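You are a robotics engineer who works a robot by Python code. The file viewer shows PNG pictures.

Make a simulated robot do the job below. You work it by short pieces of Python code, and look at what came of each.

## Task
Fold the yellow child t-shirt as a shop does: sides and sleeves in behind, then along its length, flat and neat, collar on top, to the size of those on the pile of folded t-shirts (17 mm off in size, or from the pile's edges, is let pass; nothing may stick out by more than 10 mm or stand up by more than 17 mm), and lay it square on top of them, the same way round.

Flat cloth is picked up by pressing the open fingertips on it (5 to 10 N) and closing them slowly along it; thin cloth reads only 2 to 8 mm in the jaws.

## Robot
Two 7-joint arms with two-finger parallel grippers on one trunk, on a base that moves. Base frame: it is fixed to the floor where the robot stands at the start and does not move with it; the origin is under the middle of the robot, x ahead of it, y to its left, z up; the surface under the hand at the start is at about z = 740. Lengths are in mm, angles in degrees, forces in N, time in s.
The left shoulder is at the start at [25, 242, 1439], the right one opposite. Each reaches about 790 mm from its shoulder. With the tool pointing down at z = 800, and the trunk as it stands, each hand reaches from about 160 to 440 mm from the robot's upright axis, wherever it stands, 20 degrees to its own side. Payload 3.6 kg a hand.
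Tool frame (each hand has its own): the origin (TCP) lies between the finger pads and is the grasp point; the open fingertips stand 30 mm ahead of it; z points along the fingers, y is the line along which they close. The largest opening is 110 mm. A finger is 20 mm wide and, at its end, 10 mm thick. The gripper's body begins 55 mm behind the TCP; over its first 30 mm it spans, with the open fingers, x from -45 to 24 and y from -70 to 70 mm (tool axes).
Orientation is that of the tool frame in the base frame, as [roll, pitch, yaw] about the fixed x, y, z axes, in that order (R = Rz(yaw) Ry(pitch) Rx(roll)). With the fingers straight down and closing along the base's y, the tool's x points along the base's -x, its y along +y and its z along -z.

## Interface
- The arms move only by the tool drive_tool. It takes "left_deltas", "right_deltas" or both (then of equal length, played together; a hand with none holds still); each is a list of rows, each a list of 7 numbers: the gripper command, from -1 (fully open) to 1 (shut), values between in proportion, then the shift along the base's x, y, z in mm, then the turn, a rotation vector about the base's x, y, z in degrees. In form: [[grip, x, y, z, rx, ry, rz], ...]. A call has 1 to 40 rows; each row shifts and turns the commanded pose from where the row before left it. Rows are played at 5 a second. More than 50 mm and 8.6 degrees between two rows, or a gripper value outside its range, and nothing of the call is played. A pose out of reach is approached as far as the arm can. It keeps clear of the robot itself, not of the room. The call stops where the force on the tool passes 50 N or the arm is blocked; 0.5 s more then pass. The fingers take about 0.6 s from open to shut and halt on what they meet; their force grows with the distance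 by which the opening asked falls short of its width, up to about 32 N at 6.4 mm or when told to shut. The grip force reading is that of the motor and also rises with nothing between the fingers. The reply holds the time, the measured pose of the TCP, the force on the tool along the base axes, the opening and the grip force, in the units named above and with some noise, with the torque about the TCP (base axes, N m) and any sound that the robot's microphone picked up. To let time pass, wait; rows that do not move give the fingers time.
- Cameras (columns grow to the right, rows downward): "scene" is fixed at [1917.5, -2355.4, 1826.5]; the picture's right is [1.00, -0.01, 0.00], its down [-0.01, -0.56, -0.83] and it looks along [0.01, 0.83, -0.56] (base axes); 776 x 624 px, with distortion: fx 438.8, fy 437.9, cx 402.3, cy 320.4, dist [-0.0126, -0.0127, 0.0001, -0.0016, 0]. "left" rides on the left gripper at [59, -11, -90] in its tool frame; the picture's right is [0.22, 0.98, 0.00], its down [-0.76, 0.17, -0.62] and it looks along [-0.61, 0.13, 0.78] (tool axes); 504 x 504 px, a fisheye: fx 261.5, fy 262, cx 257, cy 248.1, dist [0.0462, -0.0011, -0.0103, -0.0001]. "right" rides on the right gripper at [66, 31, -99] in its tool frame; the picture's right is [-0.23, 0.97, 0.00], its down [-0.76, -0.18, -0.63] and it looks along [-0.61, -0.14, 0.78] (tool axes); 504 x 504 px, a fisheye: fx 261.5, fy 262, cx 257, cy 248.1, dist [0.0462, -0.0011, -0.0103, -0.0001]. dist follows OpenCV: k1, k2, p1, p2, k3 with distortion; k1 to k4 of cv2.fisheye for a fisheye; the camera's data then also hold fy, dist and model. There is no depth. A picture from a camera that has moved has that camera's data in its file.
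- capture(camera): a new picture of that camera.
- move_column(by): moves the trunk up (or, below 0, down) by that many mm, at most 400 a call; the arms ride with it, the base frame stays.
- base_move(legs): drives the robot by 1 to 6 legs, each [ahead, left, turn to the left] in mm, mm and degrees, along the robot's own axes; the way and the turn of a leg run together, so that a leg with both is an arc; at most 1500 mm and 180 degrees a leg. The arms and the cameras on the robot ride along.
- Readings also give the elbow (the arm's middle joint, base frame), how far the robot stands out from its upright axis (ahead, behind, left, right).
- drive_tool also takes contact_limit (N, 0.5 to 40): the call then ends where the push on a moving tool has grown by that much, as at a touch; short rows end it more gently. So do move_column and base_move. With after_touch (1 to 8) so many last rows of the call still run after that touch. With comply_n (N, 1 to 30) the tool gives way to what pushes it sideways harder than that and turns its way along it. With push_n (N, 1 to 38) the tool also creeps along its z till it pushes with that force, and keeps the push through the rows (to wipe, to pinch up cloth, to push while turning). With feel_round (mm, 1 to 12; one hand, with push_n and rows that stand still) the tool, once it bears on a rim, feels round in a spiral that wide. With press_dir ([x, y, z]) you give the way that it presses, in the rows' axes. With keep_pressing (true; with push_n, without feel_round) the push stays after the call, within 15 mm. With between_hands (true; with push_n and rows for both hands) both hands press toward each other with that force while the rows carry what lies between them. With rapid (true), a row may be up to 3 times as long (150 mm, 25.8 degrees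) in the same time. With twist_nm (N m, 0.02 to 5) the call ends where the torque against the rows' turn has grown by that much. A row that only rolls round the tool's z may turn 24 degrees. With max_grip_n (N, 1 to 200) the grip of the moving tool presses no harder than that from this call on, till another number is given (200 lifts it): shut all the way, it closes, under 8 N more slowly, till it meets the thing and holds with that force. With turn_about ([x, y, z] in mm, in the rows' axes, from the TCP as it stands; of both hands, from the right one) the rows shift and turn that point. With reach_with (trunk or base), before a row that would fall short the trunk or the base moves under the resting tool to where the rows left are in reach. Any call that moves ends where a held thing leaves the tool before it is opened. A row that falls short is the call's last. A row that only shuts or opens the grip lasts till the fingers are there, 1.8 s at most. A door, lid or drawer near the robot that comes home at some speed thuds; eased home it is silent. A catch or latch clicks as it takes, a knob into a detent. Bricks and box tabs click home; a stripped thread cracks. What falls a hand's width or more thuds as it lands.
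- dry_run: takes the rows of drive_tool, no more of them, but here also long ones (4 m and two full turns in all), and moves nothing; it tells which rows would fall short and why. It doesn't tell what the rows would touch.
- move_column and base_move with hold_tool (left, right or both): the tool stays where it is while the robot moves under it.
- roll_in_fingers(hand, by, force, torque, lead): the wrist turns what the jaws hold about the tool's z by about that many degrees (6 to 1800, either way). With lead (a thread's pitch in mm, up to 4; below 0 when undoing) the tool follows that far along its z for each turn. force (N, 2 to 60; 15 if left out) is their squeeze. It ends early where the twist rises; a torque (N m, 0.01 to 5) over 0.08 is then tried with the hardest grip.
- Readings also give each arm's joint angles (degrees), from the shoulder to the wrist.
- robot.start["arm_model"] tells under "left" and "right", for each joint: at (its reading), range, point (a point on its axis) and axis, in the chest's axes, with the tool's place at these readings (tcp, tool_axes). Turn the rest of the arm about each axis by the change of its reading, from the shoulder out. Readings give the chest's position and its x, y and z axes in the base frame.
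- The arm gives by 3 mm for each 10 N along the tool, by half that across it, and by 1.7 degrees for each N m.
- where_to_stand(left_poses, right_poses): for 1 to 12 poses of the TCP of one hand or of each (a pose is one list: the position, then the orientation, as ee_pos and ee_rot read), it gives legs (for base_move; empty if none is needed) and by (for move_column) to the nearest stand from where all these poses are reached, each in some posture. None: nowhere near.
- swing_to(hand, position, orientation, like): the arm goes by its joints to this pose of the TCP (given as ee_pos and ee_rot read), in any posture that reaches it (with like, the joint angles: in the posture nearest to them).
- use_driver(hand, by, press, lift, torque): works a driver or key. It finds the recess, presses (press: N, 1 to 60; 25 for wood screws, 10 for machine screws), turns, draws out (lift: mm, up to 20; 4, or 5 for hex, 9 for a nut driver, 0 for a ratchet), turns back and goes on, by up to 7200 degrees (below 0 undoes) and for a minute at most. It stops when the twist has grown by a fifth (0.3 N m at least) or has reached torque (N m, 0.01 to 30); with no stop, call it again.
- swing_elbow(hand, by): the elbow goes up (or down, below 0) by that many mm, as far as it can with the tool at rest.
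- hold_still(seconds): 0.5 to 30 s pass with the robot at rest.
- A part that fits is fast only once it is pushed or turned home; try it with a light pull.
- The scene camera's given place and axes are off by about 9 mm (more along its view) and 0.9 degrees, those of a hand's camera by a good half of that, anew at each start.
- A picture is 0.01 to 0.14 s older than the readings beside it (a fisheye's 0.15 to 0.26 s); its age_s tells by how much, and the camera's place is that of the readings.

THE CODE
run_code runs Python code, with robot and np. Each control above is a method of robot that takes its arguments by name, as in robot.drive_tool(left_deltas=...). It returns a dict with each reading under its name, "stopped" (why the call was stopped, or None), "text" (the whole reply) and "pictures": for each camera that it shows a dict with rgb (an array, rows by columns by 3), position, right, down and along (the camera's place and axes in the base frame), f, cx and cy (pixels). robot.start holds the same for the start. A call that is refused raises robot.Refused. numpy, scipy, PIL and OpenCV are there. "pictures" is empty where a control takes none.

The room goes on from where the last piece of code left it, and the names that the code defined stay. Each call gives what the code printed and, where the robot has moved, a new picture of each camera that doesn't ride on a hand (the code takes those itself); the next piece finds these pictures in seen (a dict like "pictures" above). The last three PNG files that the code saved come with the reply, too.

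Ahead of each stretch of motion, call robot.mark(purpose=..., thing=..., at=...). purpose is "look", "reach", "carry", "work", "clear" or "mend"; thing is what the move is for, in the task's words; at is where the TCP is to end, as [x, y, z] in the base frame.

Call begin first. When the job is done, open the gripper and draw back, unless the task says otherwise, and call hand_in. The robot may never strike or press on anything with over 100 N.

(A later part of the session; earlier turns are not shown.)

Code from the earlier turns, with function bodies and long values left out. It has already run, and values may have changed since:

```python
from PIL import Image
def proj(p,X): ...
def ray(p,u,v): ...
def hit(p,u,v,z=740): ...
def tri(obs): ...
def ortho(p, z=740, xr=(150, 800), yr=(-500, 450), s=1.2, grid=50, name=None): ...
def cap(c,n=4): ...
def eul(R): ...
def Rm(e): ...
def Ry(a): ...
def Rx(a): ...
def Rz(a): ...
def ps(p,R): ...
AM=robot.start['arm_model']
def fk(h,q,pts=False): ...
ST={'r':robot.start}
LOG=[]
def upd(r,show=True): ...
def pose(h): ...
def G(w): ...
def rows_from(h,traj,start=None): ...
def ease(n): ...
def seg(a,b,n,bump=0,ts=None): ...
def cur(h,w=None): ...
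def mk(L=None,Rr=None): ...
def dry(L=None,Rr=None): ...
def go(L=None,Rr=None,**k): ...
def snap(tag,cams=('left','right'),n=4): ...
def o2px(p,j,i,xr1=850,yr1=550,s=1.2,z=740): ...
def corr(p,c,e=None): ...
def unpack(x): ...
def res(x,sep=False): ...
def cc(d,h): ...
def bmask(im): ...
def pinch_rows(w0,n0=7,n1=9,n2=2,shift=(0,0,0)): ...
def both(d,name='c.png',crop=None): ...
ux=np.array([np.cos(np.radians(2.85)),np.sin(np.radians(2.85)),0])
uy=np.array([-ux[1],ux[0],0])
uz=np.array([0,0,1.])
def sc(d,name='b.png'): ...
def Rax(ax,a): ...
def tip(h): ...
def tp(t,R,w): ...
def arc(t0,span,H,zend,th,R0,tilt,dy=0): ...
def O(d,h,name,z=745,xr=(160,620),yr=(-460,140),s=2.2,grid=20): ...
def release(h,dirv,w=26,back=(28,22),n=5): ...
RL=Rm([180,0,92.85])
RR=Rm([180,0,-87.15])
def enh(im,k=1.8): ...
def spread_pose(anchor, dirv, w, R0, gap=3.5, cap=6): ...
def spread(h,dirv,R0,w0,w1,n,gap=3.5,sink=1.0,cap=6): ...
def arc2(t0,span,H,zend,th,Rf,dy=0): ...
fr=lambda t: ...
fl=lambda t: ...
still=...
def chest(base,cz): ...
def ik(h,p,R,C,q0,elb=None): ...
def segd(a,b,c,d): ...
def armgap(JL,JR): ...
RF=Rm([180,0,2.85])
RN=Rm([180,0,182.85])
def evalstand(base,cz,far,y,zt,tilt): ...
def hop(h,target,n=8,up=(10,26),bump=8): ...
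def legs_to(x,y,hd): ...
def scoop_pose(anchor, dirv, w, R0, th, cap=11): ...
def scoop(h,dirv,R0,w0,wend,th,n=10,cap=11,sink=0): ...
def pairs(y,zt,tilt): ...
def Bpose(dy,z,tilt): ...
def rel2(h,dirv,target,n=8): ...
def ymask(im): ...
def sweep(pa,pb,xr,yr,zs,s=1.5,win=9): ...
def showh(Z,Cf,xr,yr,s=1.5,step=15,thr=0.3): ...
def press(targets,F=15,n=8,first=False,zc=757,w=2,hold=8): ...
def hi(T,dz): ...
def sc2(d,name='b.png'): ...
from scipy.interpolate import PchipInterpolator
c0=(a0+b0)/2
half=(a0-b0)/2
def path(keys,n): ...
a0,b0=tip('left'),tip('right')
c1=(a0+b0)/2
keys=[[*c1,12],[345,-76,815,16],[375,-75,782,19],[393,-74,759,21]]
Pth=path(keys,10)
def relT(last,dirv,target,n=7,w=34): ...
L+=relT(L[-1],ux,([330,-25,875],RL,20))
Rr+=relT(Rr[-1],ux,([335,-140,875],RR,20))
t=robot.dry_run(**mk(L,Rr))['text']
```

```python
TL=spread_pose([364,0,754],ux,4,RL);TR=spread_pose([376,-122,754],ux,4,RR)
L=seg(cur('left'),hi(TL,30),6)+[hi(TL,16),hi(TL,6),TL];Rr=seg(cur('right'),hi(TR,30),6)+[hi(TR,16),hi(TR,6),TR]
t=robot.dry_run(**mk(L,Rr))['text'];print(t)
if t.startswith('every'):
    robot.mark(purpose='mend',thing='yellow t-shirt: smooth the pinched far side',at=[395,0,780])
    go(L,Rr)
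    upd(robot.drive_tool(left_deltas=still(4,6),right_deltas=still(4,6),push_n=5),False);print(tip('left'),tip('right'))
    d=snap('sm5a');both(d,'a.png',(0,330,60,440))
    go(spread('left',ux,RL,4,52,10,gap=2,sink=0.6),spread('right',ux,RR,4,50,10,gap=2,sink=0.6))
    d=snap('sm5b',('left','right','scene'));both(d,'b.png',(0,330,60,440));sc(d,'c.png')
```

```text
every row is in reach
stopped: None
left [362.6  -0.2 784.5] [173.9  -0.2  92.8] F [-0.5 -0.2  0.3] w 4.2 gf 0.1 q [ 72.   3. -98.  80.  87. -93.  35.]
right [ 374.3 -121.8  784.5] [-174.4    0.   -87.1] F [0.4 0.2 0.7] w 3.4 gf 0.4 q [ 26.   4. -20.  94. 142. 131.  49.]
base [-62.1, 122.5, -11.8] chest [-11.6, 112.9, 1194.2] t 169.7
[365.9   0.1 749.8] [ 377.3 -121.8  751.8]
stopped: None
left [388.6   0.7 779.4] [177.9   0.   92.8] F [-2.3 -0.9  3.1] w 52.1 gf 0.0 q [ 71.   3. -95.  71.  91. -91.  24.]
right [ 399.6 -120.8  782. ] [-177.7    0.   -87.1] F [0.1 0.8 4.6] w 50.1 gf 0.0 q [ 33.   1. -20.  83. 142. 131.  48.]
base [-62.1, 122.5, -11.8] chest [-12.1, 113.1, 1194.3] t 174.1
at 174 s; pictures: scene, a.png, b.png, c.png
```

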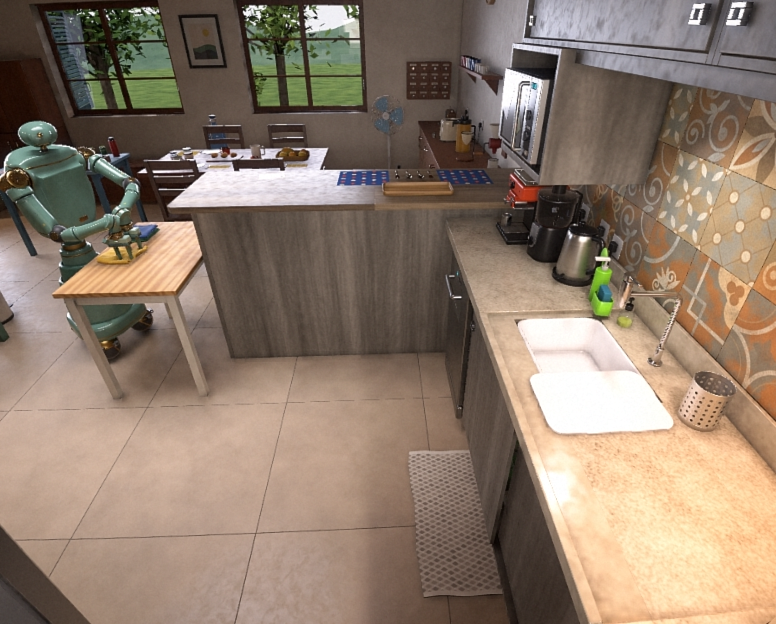

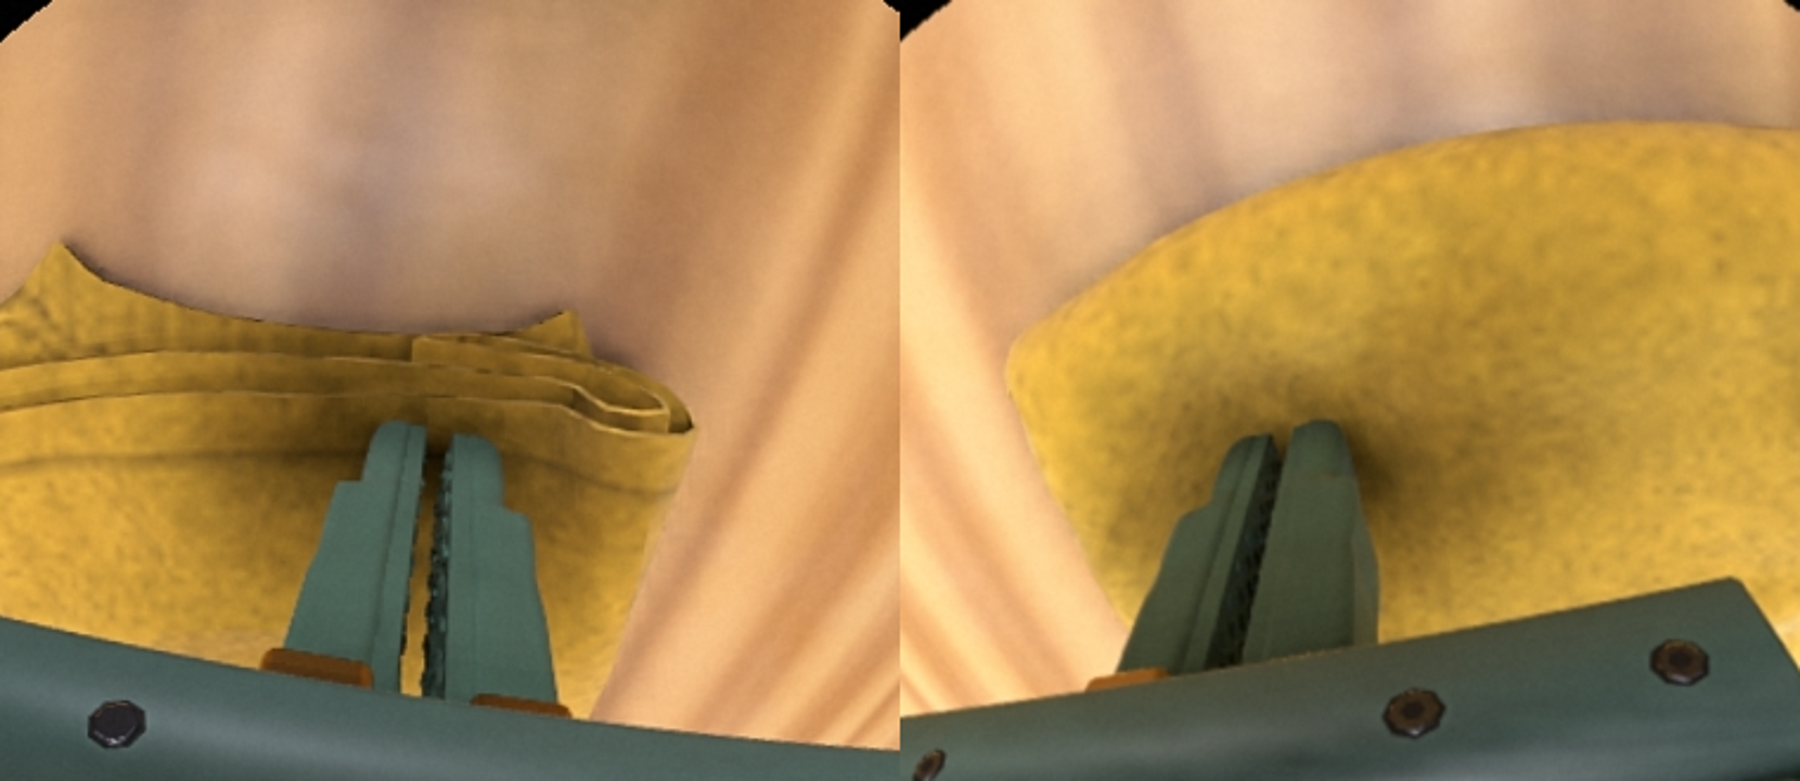

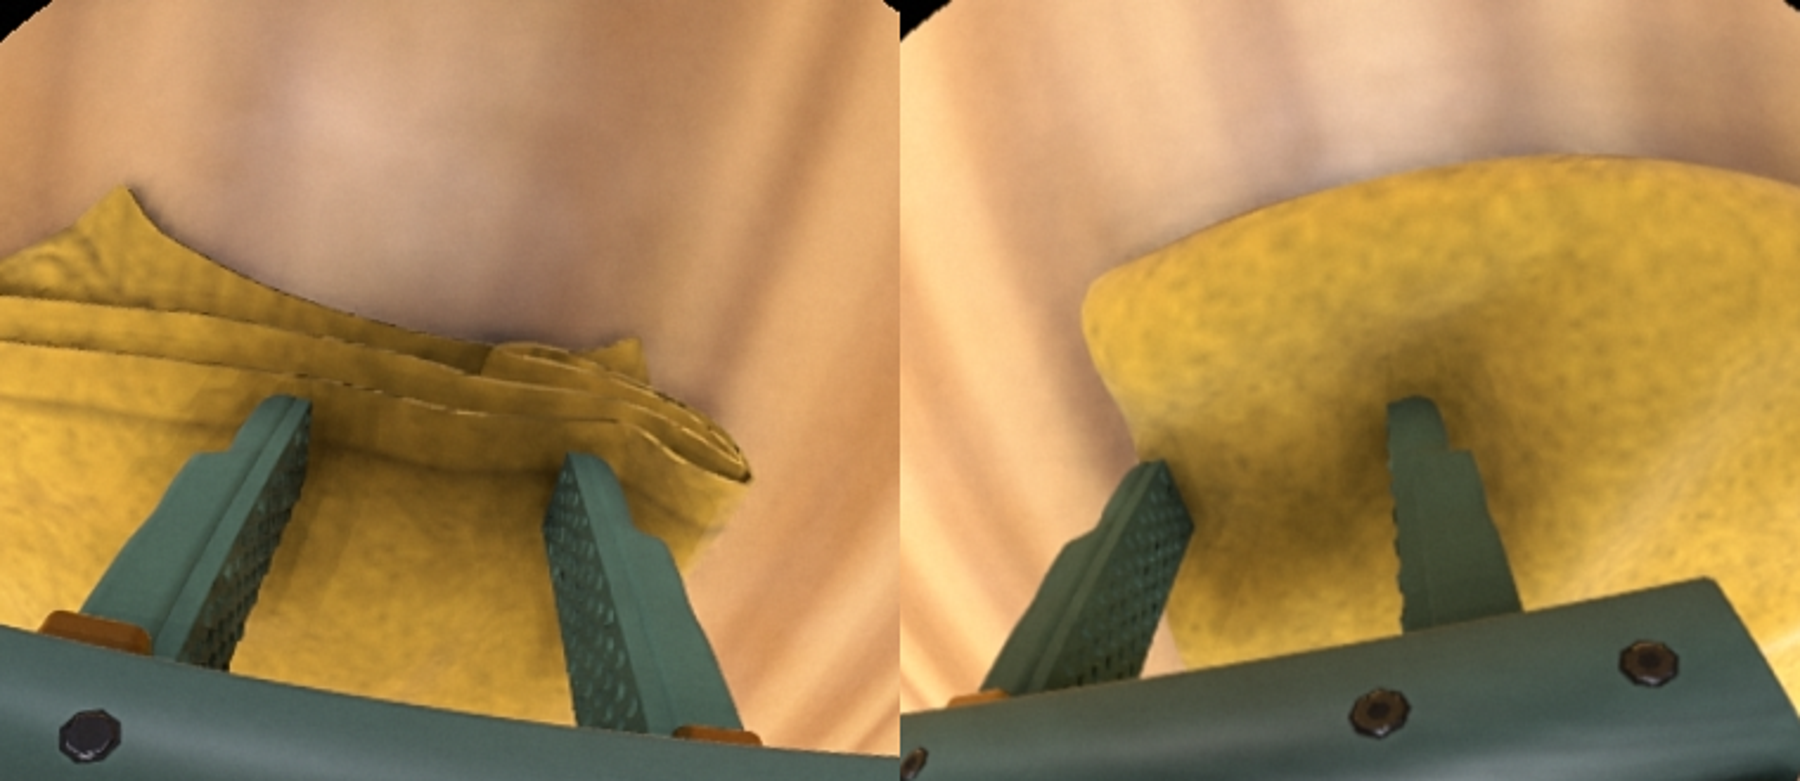

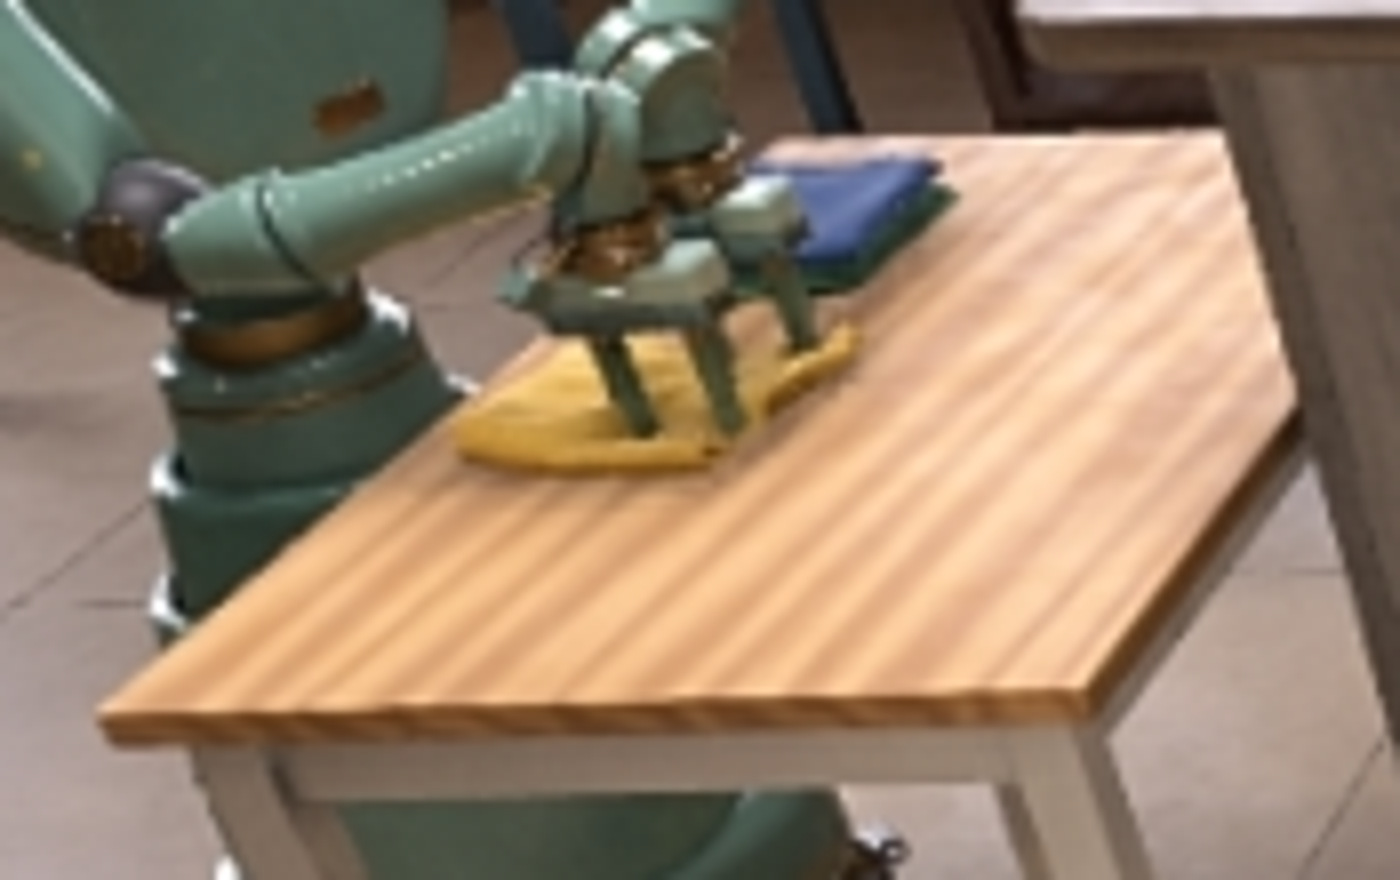

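```python
d=snap('c2_0',('left','right','scene'))
both(d,'c.png'); sc2(d,'b.png')
a=O(d,'left',None,z=752,xr=(170,490),yr=(-230,90),s=2.6);b=O(d,'right',None,z=752,xr=(170,490),yr=(-230,90),s=2.6)
Image.fromarray(np.hstack([np.array(a),np.array(b)])).save('a.png')
upd(ST['r'])
```

```text
stopped: None
left [388.6   0.7 779.4] [177.9   0.   92.8] F [-2.3 -0.9  3.1] w 52.1 gf 0.0 q [ 71.   3. -95.  71.  91. -91.  24.]
right [ 399.6 -120.8  782. ] [-177.7    0.   -87.1] F [0.1 0.8 4.6] w 50.1 gf 0.0 q [ 33.   1. -20.  83. 142. 131.  48.]
base [-62.1, 122.5, -11.8] chest [-12.1, 113.1, 1194.3] t 174.1
at 174 s; pictures: c.png, b.png, a.png
```

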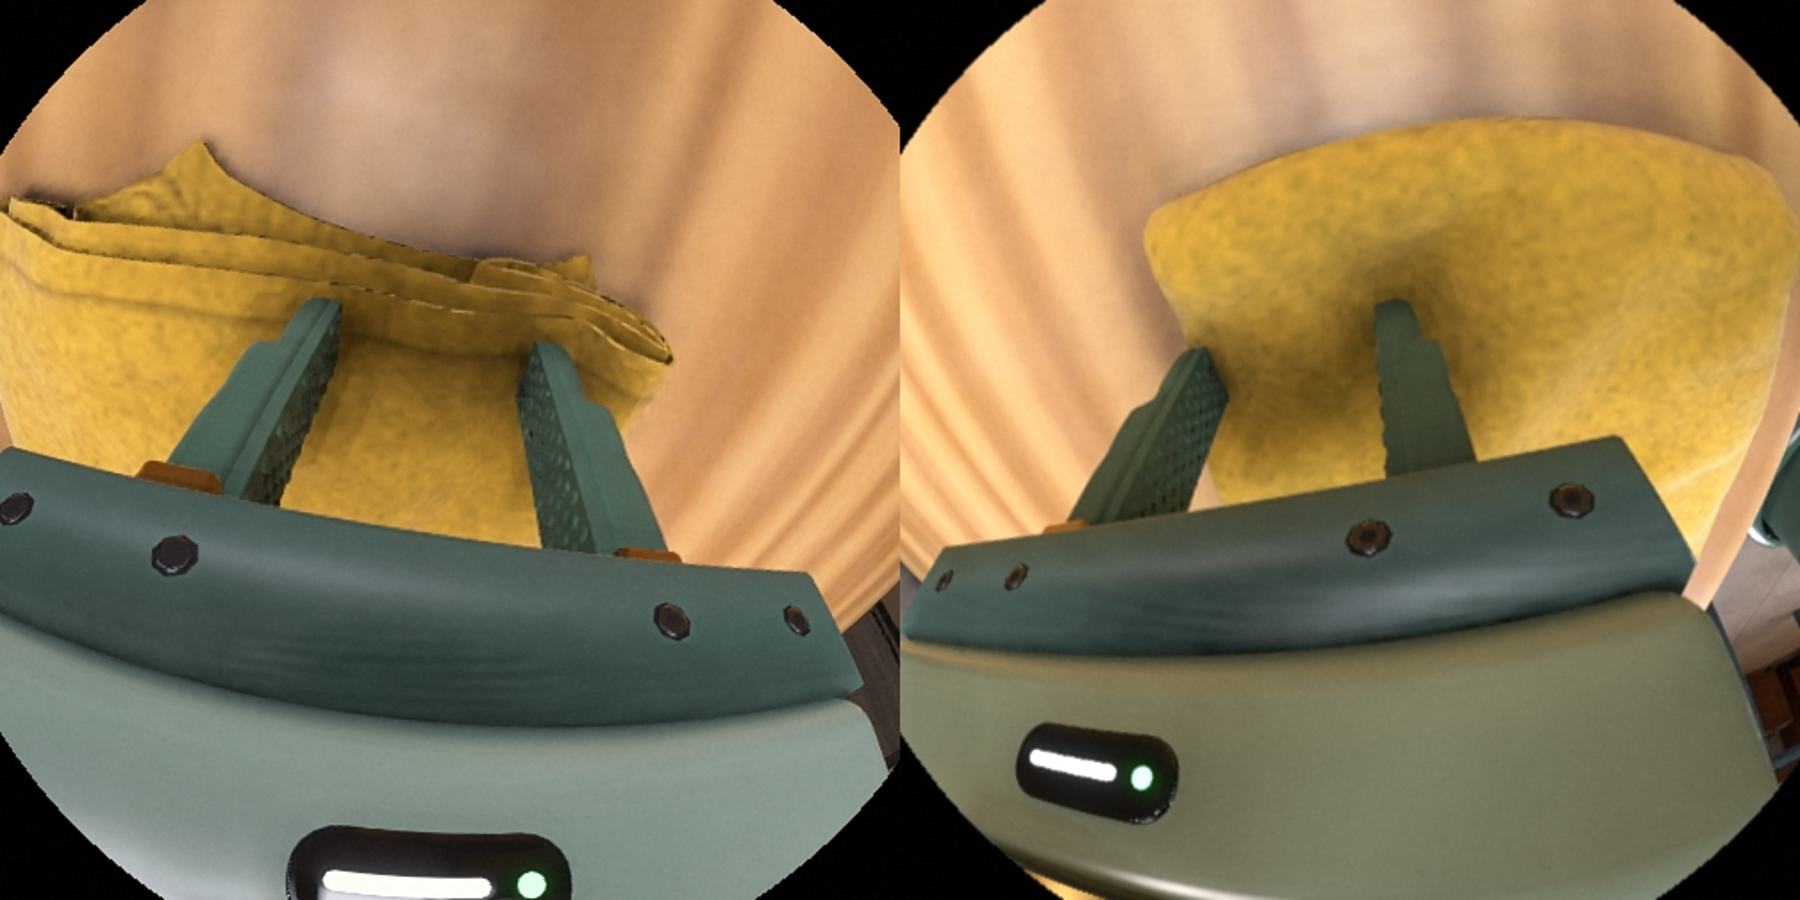

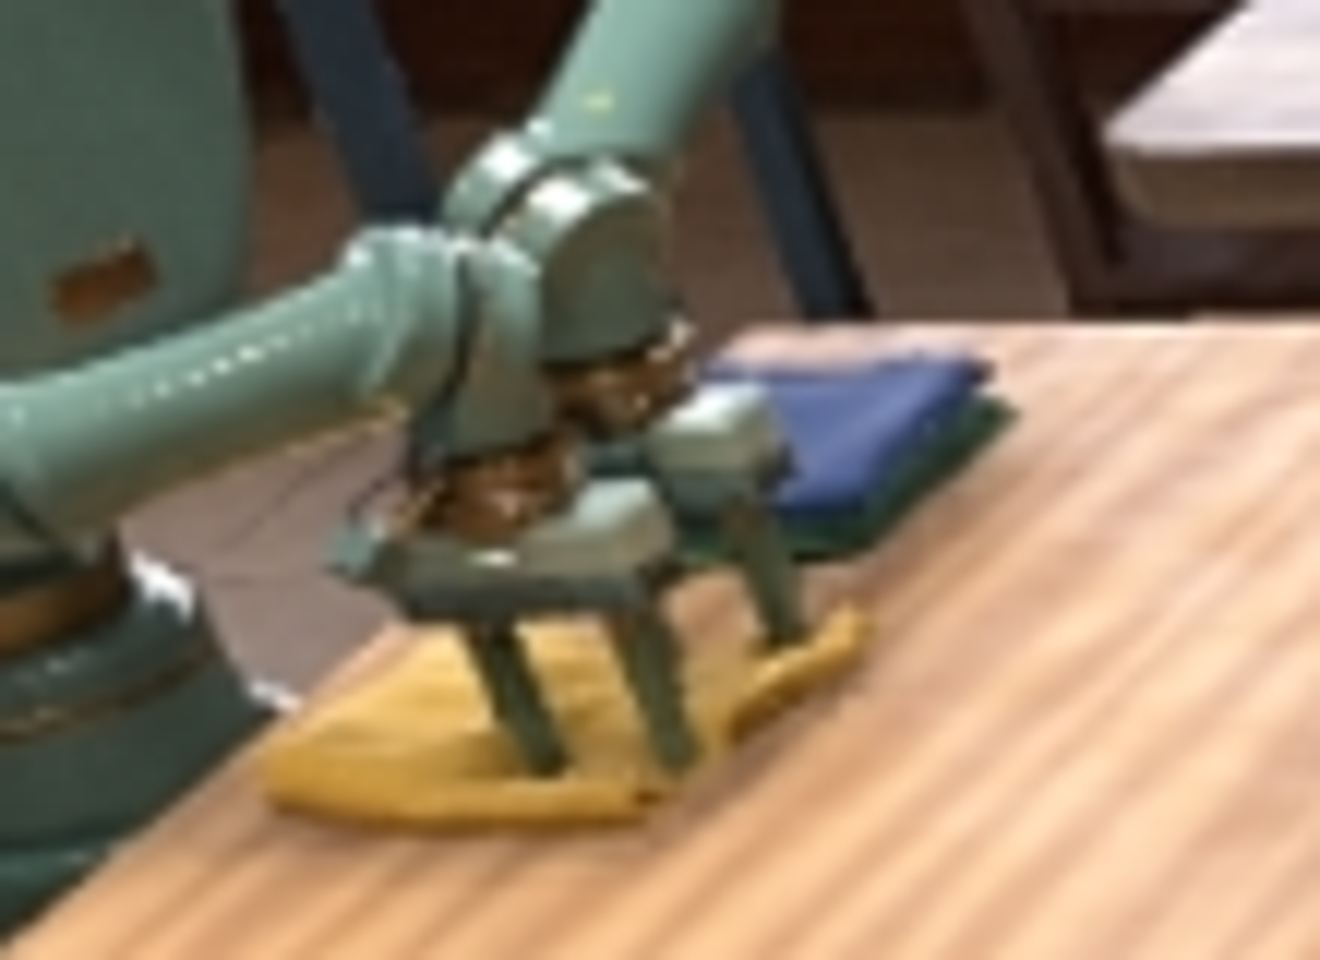

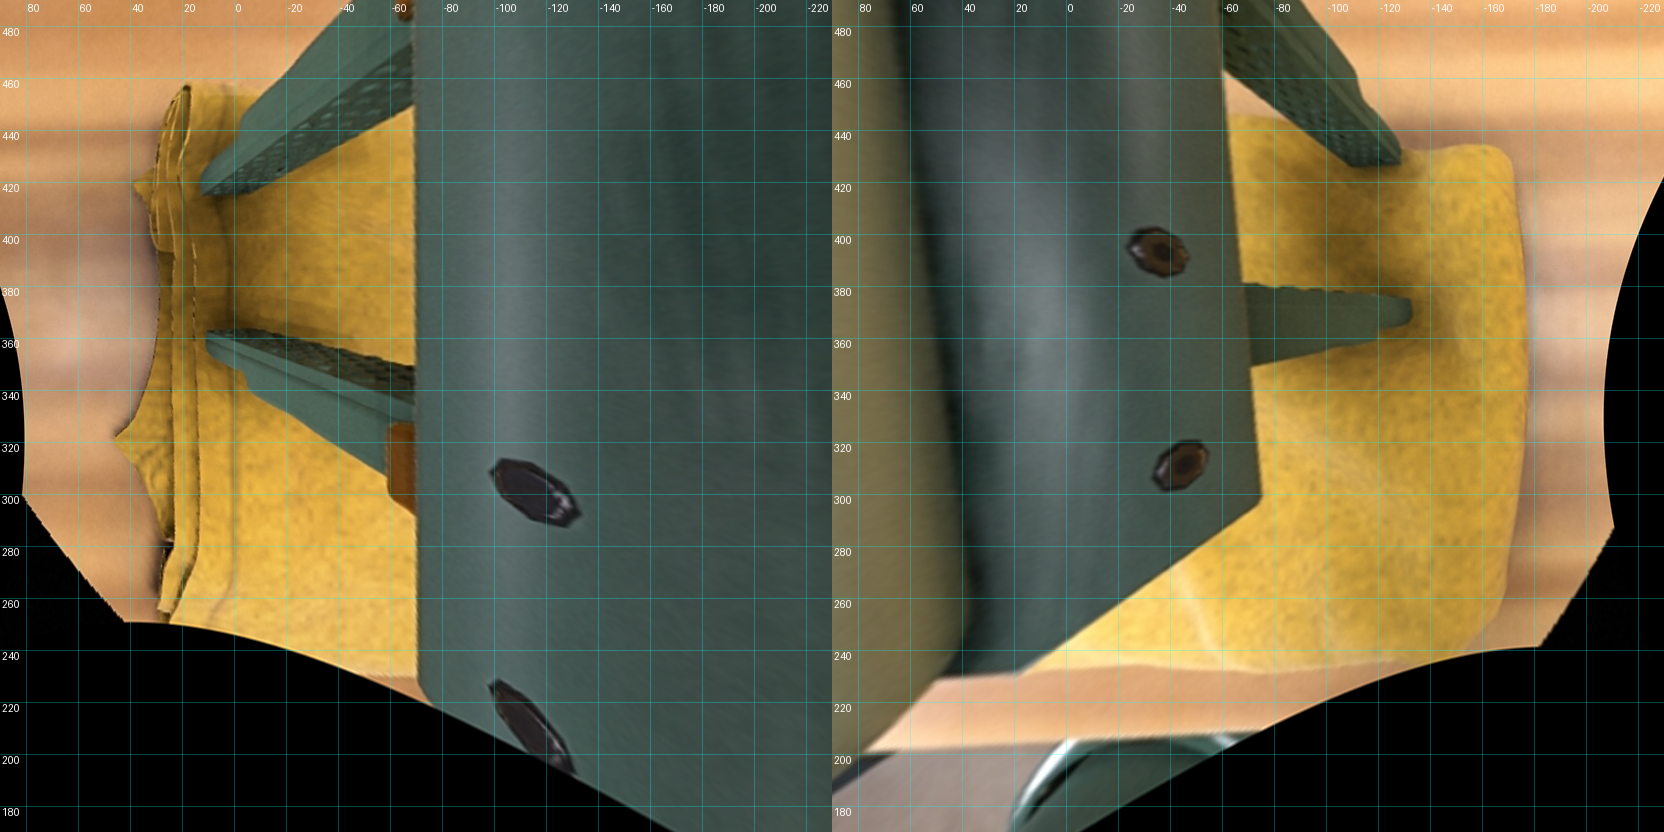

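```python
RF2=Rz(-4)@RF;RN2=Rz(-4)@RN
def up_then(h,target,n,bump=10):
    p,R=pose(h);w=ST['r'][h+'_width']
    T=[(p+uz*10,R,w),(p+uz*28,R,w)]
    return T+seg(T[-1],target,n,bump=bump)
for zt in (840,860):
    L=up_then('left',tp([432,5,zt],RF2,36),16);Rr=up_then('right',tp([250,5,zt],RN2,36),16)
    dry(L,Rr)
for base in [(-62,122,-11.8),(-50,100,-24),(-35,85,-36),(-25,85,-36),(-25,110,-40)]:
    C=chest(base,1195)
    ql=np.array([55,25,-65,95,90,-115,-50.]);qr=np.array([35,15,-35,95,140,135,-20.])
    for zt in (750,850):
        l=ik('left',*tp([435,10,zt],RF2,0)[:2],C,ql,45);r_=ik('right',*tp([250,10,zt],RN2,0)[:2],C,qr,45)
        print(base,zt,l[0].round(),round(l[1],1),r_[0].round(),round(r_[1],1),round(armgap(l[2],r_[2])))
print(AM['left']['range'],AM['right']['range'])
```

```text
every row is in reach
right hand would fall short: row 18 (row 18: joint 6, 7 at its end (1 is at the shoulder); short by 6.0 mm and 3.0 degrees; another posture of the arm reaches the last pose; with reach_with the robot looks for a place from which the rows are in reach)
(-62, 122, -11.8) 750 [ 66.   1. -80.  58.  87. -97. -82.] 0.0 [  9.  -5. -35. 110. 115. 149. 141.] 0.0 173
(-62, 122, -11.8) 850 [  75.    5.  -78.   72.  101. -112.  -69.] 0.0 [  2. -21. -28. 122.  81. 162. 109.] 40.8 200
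(-50, 100, -24) 750 [  59.   24.  -74.   85.   87. -103.  -68.] 0.0 [ 15. -10. -48. 100. 120. 145. 147.] 0.0 183
(-50, 100, -24) 850 [  69.   28.  -73.   96.  104. -116.  -55.] 0.0 [  7. -21. -41. 111.  87. 162. 116.] 39.6 198
(-35, 85, -36) 750 [  47.   42.  -64.  103.   85. -104.  -59.] 0.0 [ 19. -14. -60.  91. 128. 140. 153.] 0.0 185
(-35, 85, -36) 850 [  57.   46.  -62.  114.  104. -120.  -45.] 0.0 [ 14. -21. -55. 102.  99. 162. 125.] 37.3 191
(-25, 85, -36) 750 [  47.   42.  -65.  105.   85. -105.  -57.] 0.0 [ 18. -13. -60.  94. 127. 141. 152.] 0.0 185
(-25, 85, -36) 850 [  57.   46.  -63.  116.  104. -120.  -43.] 0.0 [  9. -21. -54. 105.  94. 162. 122.] 38.5 196
(-25, 110, -40) 750 [  46.   43.  -63.  105.   85. -105.  -54.] 0.0 [ 19. -13. -60.  93. 128. 141. 148.] 0.0 185
(-25, 110, -40) 850 [  56.   47.  -61.  116.  104. -120.  -41.] 0.0 [ 11. -21. -53. 104.  96. 162. 118.] 38.1 194
[[-66.0, 170.0], [-23.0, 147.0], [-147.0, 147.0], [2.0, 144.0], [-164.0, 164.0], [-164.0, 164.0], [-172.0, 172.0]] [[-66.0, 170.0], [-23.0, 147.0], [-147.0, 147.0], [2.0, 144.0], [-164.0, 164.0], [-164.0, 164.0], [-172.0, 172.0]]
at 174 s; pictures: scene
```

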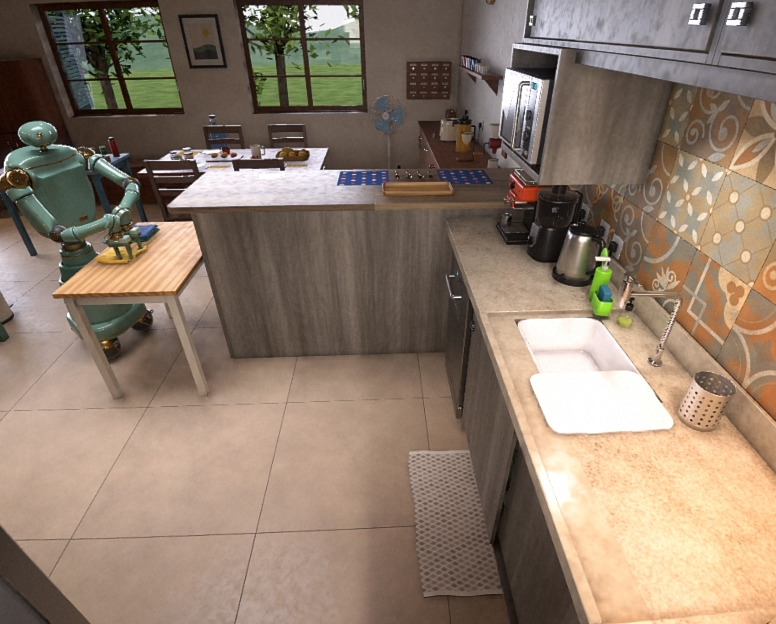

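```python
L=up_then('left',tp([432,0,838],RF2,36),16);Rr=up_then('right',tp([255,0,838],RN2,36),16)
robot.mark(purpose='mend',thing='hem corners of the yellow t-shirt, whose near flap rolled out',at=[float(v) for v in L[-1][0]])
go(L,Rr)
d=snap('c2_1',('left','right','scene'))
both(d,'c.png'); sc2(d,'b.png')
a=O(d,'left',None,z=756,xr=(180,500),yr=(-230,90),s=2.6);b=O(d,'right',None,z=756,xr=(180,500),yr=(-230,90),s=2.6)
Image.fromarray(np.hstack([np.array(a),np.array(b)])).save('a.png')
```

```text
stopped: None
left [432.9   0.7 867. ] [180.   -0.1  -1.2] F [-0.5 -0.1  0. ] w 36.4 gf 0.1 q [  77.    4.  -84.   70.  102. -105.  -71.]
right [255.2  -0.6 866.2] [-179.9    0.1  178.5] F [0.2 0.3 0.2] w 36.1 gf 0.1 q [ 40.  16. -59. 120. 146. 165. 169.]
base [-62.1, 122.5, -11.8] chest [-11.5, 112.8, 1194.2] t 179.0
at 179 s; pictures: scene, c.png, b.png, a.png
```

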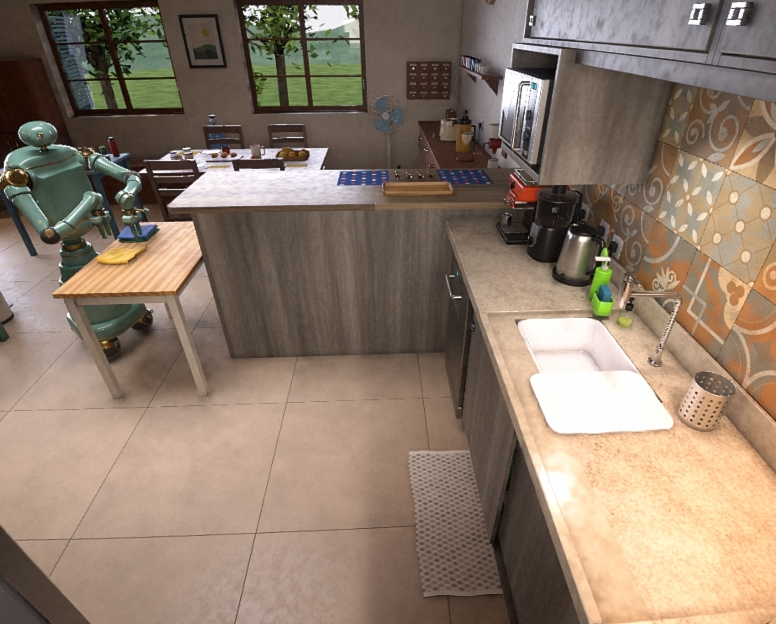

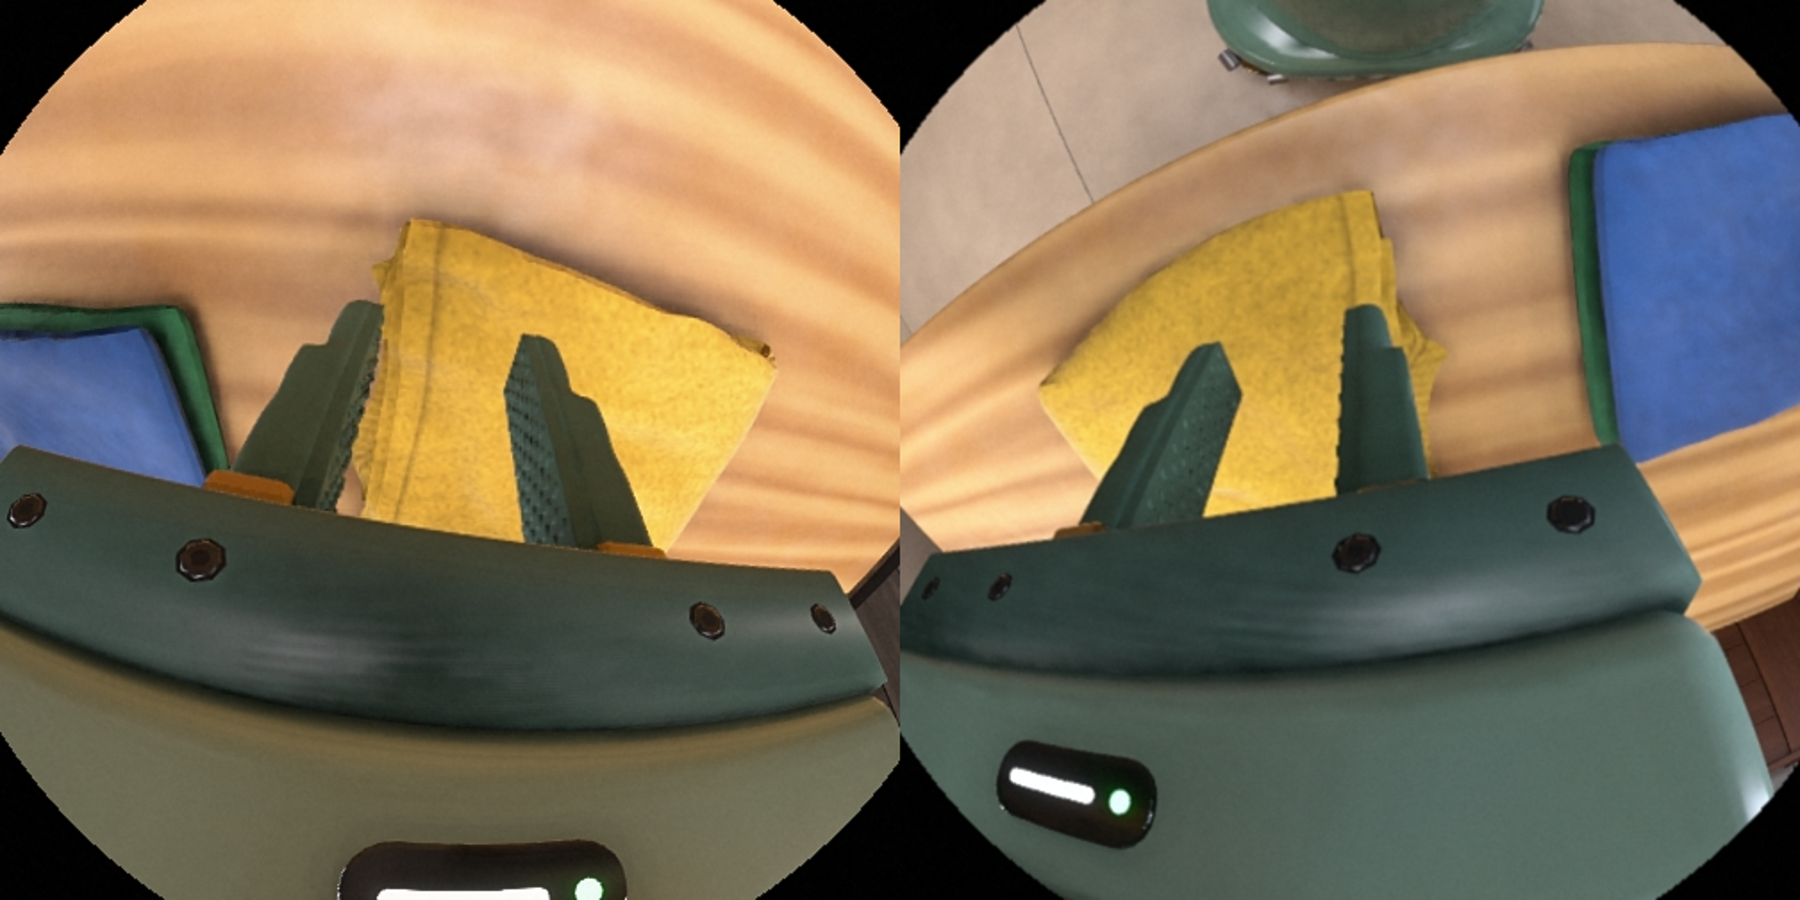

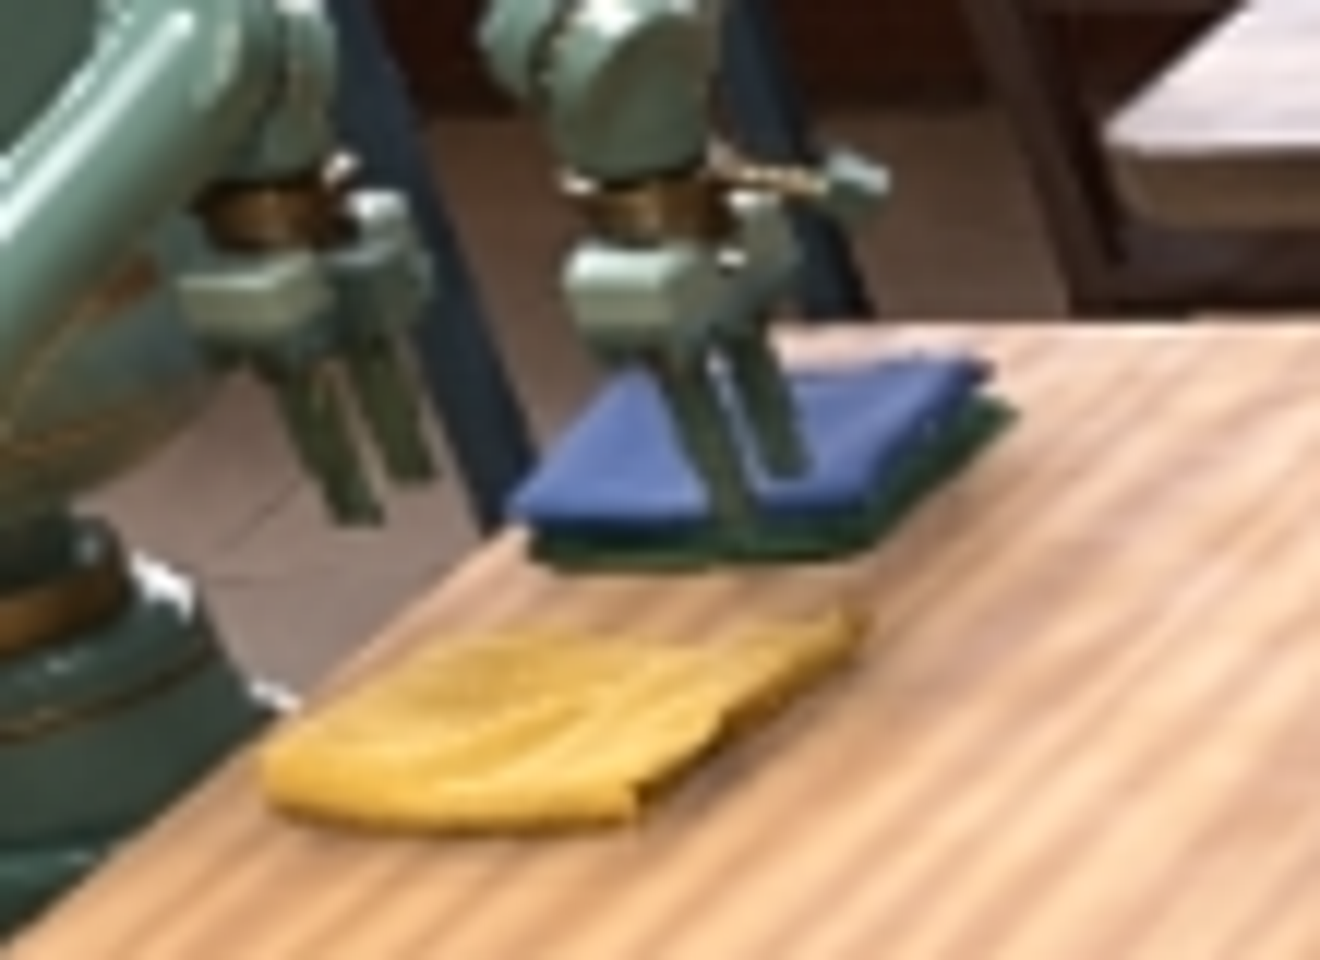

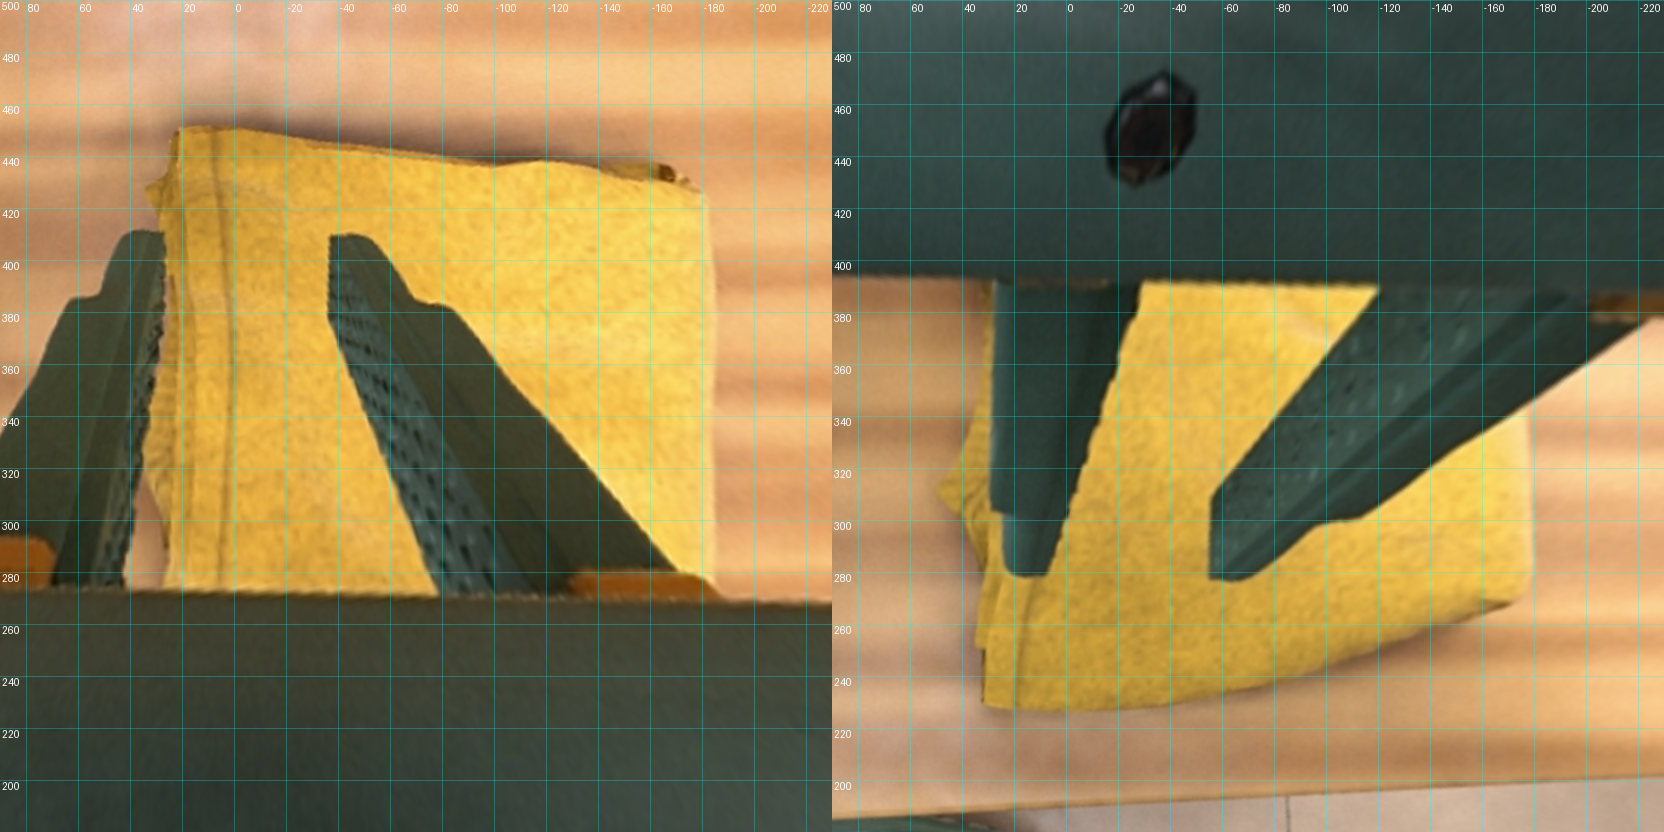

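```python
for l in LOG:
    r=l['r']
    print(l['tag'],r['robot x, y, heading'],round(r['chest position'][2]),np.round(r['right_ee_pos']),np.round(r['right_ee_rot']),np.round(r['right_joint angles']),'| L',np.round(r['left_ee_pos']))
```

```text
start [0.8, 0.9, -0.1] 1439 [ 367. -300.  975.] [ 180.    0. -180.] [  8.  -7.  17.  97. 126. 128. 116.] | L [350.  12. 996.]
high1 [0.8, 0.9, -0.1] 1438 [ 440. -136. 1021.] [180.  -0. -88.] [ 24.  -0. -20.  84. 138. 134.  58.] | L [ 330.  170. 1020.]
high2 [-73.4, -217.3, 0.0] 1438 [ 364. -356. 1020.] [180.   0. -88.] [ 24.  -0. -20.  84. 138. 134.  58.] | L [ 255.  -48. 1020.]
low1 [-73.2, -216.8, 0.0] 1239 [ 364. -354.  822.] [180.  -0. -88.] [ 24.   2. -22.  93. 136. 139.  57.] | L [255. -46. 820.]
pre1 [-73.2, -216.8, 0.0] 1238 [ 362. -357.  778.] [180.  -0. -88.] [ 20.  -1. -17.  87. 138. 127.  60.] | L [259. -45. 779.]
pinch1 [-73.2, -216.8, 0.0] 1238 [ 361. -358.  774.] [-180.    0.  -88.] [ 20.  -2. -16.  87. 138. 125.  60.] | L [259. -46. 774.]
pull [-73.2, -216.8, 0.0] 1239 [ 202. -391.  785.] [180.   0. -88.] [ -8.   9. -20. 121. 135. 133.  61.] | L [100. -80. 785.]
nf_top [-73.2, -216.8, 0.0] 1238 [ 260. -389.  822.] [159.   0. -87.] [ 25.  22. -38. 102. 149. 165.  57.] | L [270. -71. 887.]
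nf_end [-73.2, -216.8, 0.0] 1238 [ 295. -386.  781.] [145.  -0. -87.] [ 35.  14. -40.  71. 153. 162.  50.] | L [361. -64. 783.]
nf_rel [-73.2, -216.8, 0.0] 1238 [ 325. -384.  816.] [145.  -0. -87.] [ 44.  15. -46.  68. 160. 165.  50.] | L [383. -63. 823.]
nf_look [-73.2, -216.8, 0.0] 1238 [ 290. -300.  850.] [-180.   -0.  -88.] [ 24.  11. -42. 109. 139. 151.  74.] | L [ 325. -115.  850.]
sm1 [-73.2, -216.8, 0.0] 1238 [ 290. -300.  850.] [-180.   -0.  -88.] [ 24.  11. -42. 109. 139. 151.  74.] | L [324. -80. 777.]
ff_high [-73.2, -216.8, 0.0] 1238 [ 475. -376.  926.] [-180.    0.  -87.] [ 51.   8. -29.  75. 150. 145.  56.] | L [549. -42. 924.]
ff_low [-73.2, -216.8, 0.0] 1128 [ 475. -376.  816.] [-180.   -0.  -87.] [ 50.   7. -23.  86. 127. 165.  38.] | L [548. -42. 816.]
pre2 [-73.2, -216.8, 0.0] 1128 [ 477. -376.  777.] [180.   0. -87.] [ 45.  -0. -15.  82. 126. 151.  40.] | L [556. -48. 777.]
pinch2 [-73.2, -216.8, 0.0] 1128 [ 466. -376.  774.] [-180.    0.  -87.] [ 43.   0. -15.  85. 125. 152.  40.] | L [543. -44. 775.]
ff_end [-73.2, -216.8, 0.0] 1129 [ 384. -382.  778.] [-140.    0.  -87.] [  3.  -4. -12. 126. 142.  94.  67.] | L [276. -57. 785.]
ff_rel [-73.2, -216.8, 0.0] 1129 [ 345. -325.  849.] [-180.   -0.  -87.] [ 54.  24. -52. 117. 160. 164.  82.] | L [ 300. -110.  851.]
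sm2a [-73.2, -216.8, 0.0] 1129 [ 418. -377.  776.] [174.  -0. -87.] [ 47.  18. -38.  93. 157. 152.  65.] | L [353. -60. 778.]
sm2b [-73.2, -216.8, 0.0] 1129 [ 387. -378.  777.] [178.   0. -87.] [ 41.  21. -37. 104. 154. 152.  68.] | L [310. -82. 779.]
sm3a [-73.2, -216.8, 0.0] 1129 [ 282. -366.  776.] [-174.    0.  -87.] [ 26.  27. -42. 130. 145. 152.  79.] | L [ 274. -213.  776.]
sm3b [-73.2, -216.8, 0.0] 1129 [ 304. -365.  776.] [-178.   -0.  -87.] [ 31.  26. -42. 124. 148. 155.  76.] | L [ 294. -211.  776.]
sm4 [-73.2, -216.8, 0.0] 1128 [ 265. -425.  804.] [-180.    0.  -87.] [ 25.  38. -33. 136. 154. 161.  73.] | L [ 373. -276.  777.]
B_high [-59.3, -183.6, -35.8] 1195 [ 262. -430.  870.] [-180.   -0.  -88.] [ 46.   6. -55. 102. 151. 155.  52.] | L [ 372. -282.  842.]
B_low [-59.3, -183.6, -35.8] 1195 [ 263. -392.  812.] [ 174.    0. -177.] [ 25. -10. -38.  95. 127. 152. 121.] | L [ 421. -384.  812.]
B_touch [-59.3, -183.6, -35.8] 1195 [ 262. -393.  775.] [ 174.    0. -177.] [ 23. -10. -37.  90. 136. 138. 129.] | L [ 420. -388.  775.]
B_pinch [-59.3, -183.6, -35.8] 1195 [ 261. -380.  775.] [ 171.    0. -177.] [ 23.  -9. -38.  90. 140. 137. 132.] | L [ 419. -374.  776.]
B_up [-59.3, -183.6, -35.8] 1195 [ 255. -288.  916.] [ 176.   -0. -177.] [ 50.  -9. -66. 102. 150. 165. 153.] | L [ 413. -282.  916.]
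B_mid [-68.4, 166.7, -36.2] 1195 [246. -99. 916.] [ 176.   -0. -177.] [ 53.  11. -54. 105. 161. 160. 140.] | L [403. -94. 915.]
B_end [-68.4, 166.6, -36.2] 1195 [238.   6. 792.] [-147.    0. -177.] [ 51. -10. -92.  83. 132. 160. 159.] | L [396.  10. 792.]
B_rel [-68.4, 166.6, -36.2] 1194 [240. -37. 865.] [ 180.    0. -177.] [ 45.   4. -60. 104. 151. 156. 147.] | L [384. -29. 864.]
press1 [-68.4, 166.6, -36.2] 1195 [ 258. -164.  779.] [-180.    0. -177.] [ 32.   1. -33.  86. 144. 134. 126.] | L [ 395. -158.  781.]
H_high [-62.1, 122.4, -11.8] 1194 [ 345. -151.  858.] [180.  -0. -87.] [ 36.  20. -31. 104. 144. 160.  43.] | L [393.   1. 859.]
press2 [-62.1, 122.4, -11.8] 1195 [ 246. -102.  778.] [-180.   -0.  -87.] [ 11.  14. -28. 117. 137. 145.  51.] | L [241.   4. 778.]
press3 [-62.1, 122.4, -11.8] 1194 [ 249. -146.  778.] [180.  -0. -87.] [ 10.  17. -21. 116. 141. 144.  46.] | L [243. -42. 778.]
H_mid [-62.2, 122.5, -11.8] 1194 [ 310. -147.  860.] [179.   0. -87.] [ 33.  24. -32. 112. 142. 165.  43.] | L [306. -22. 860.]
H_low [-62.1, 122.5, -11.8] 1194 [ 398. -144.  825.] [180.  -0. -87.] [ 38.   8. -24.  88. 142. 145.  42.] | L [388.  -2. 824.]
H_touch [-62.1, 122.5, -11.8] 1194 [ 400. -139.  776.] [172.  -0. -87.] [ 40.   3. -21.  72. 141. 139.  42.] | L [390.  -6. 776.]
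H_pinch [-62.1, 122.5, -11.8] 1195 [ 388. -140.  777.] [166.   0. -87.] [ 43.   4. -25.  68. 140. 147.  38.] | L [377.  -8. 778.]
H_up [-62.1, 122.5, -11.8] 1194 [ 352. -143.  880.] [176.   0. -87.] [ 45.  23. -38. 102. 150. 164.  46.] | L [342.  -9. 880.]
H_hang [-62.1, 122.4, -11.8] 1294 [ 352. -144.  978.] [176.   0. -87.] [ 42.  19. -35.  95. 147. 163.  41.] | L [342.  -9. 979.]
back1 [-62.1, 122.5, -11.8] 1195 [ 323. -144.  874.] [168.   0. -87.] [ 48.  28. -47. 101. 162. 164.  53.] | L [313. -10. 874.]
back2 [-62.1, 122.5, -11.8] 1195 [ 335. -140.  874.] [-180.    0.  -87.] [ 38.  22. -34. 108. 144. 164.  44.] | L [330. -25. 873.]
sm5a [-62.1, 122.4, -11.8] 1194 [ 374. -122.  782.] [-174.    0.  -87.] [ 26.   3. -20.  93. 142. 130.  49.] | L [363.  -0. 780.]
sm5b [-62.1, 122.5, -11.8] 1194 [ 400. -121.  782.] [-178.    0.  -87.] [ 33.   1. -20.  83. 142. 131.  48.] | L [389.   1. 779.]
c2_0 [-62.1, 122.5, -11.8] 1194 [ 400. -121.  782.] [-178.    0.  -87.] [ 33.   1. -20.  83. 142. 131.  48.] | L [389.   1. 779.]
c2_1 [-62.1, 122.5, -11.8] 1194 [255.  -1. 866.] [-180.    0.  178.] [ 40.  16. -59. 120. 146. 165. 169.] | L [433.   1. 867.]
at 179 s; pictures: none, as the robot has not moved
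```

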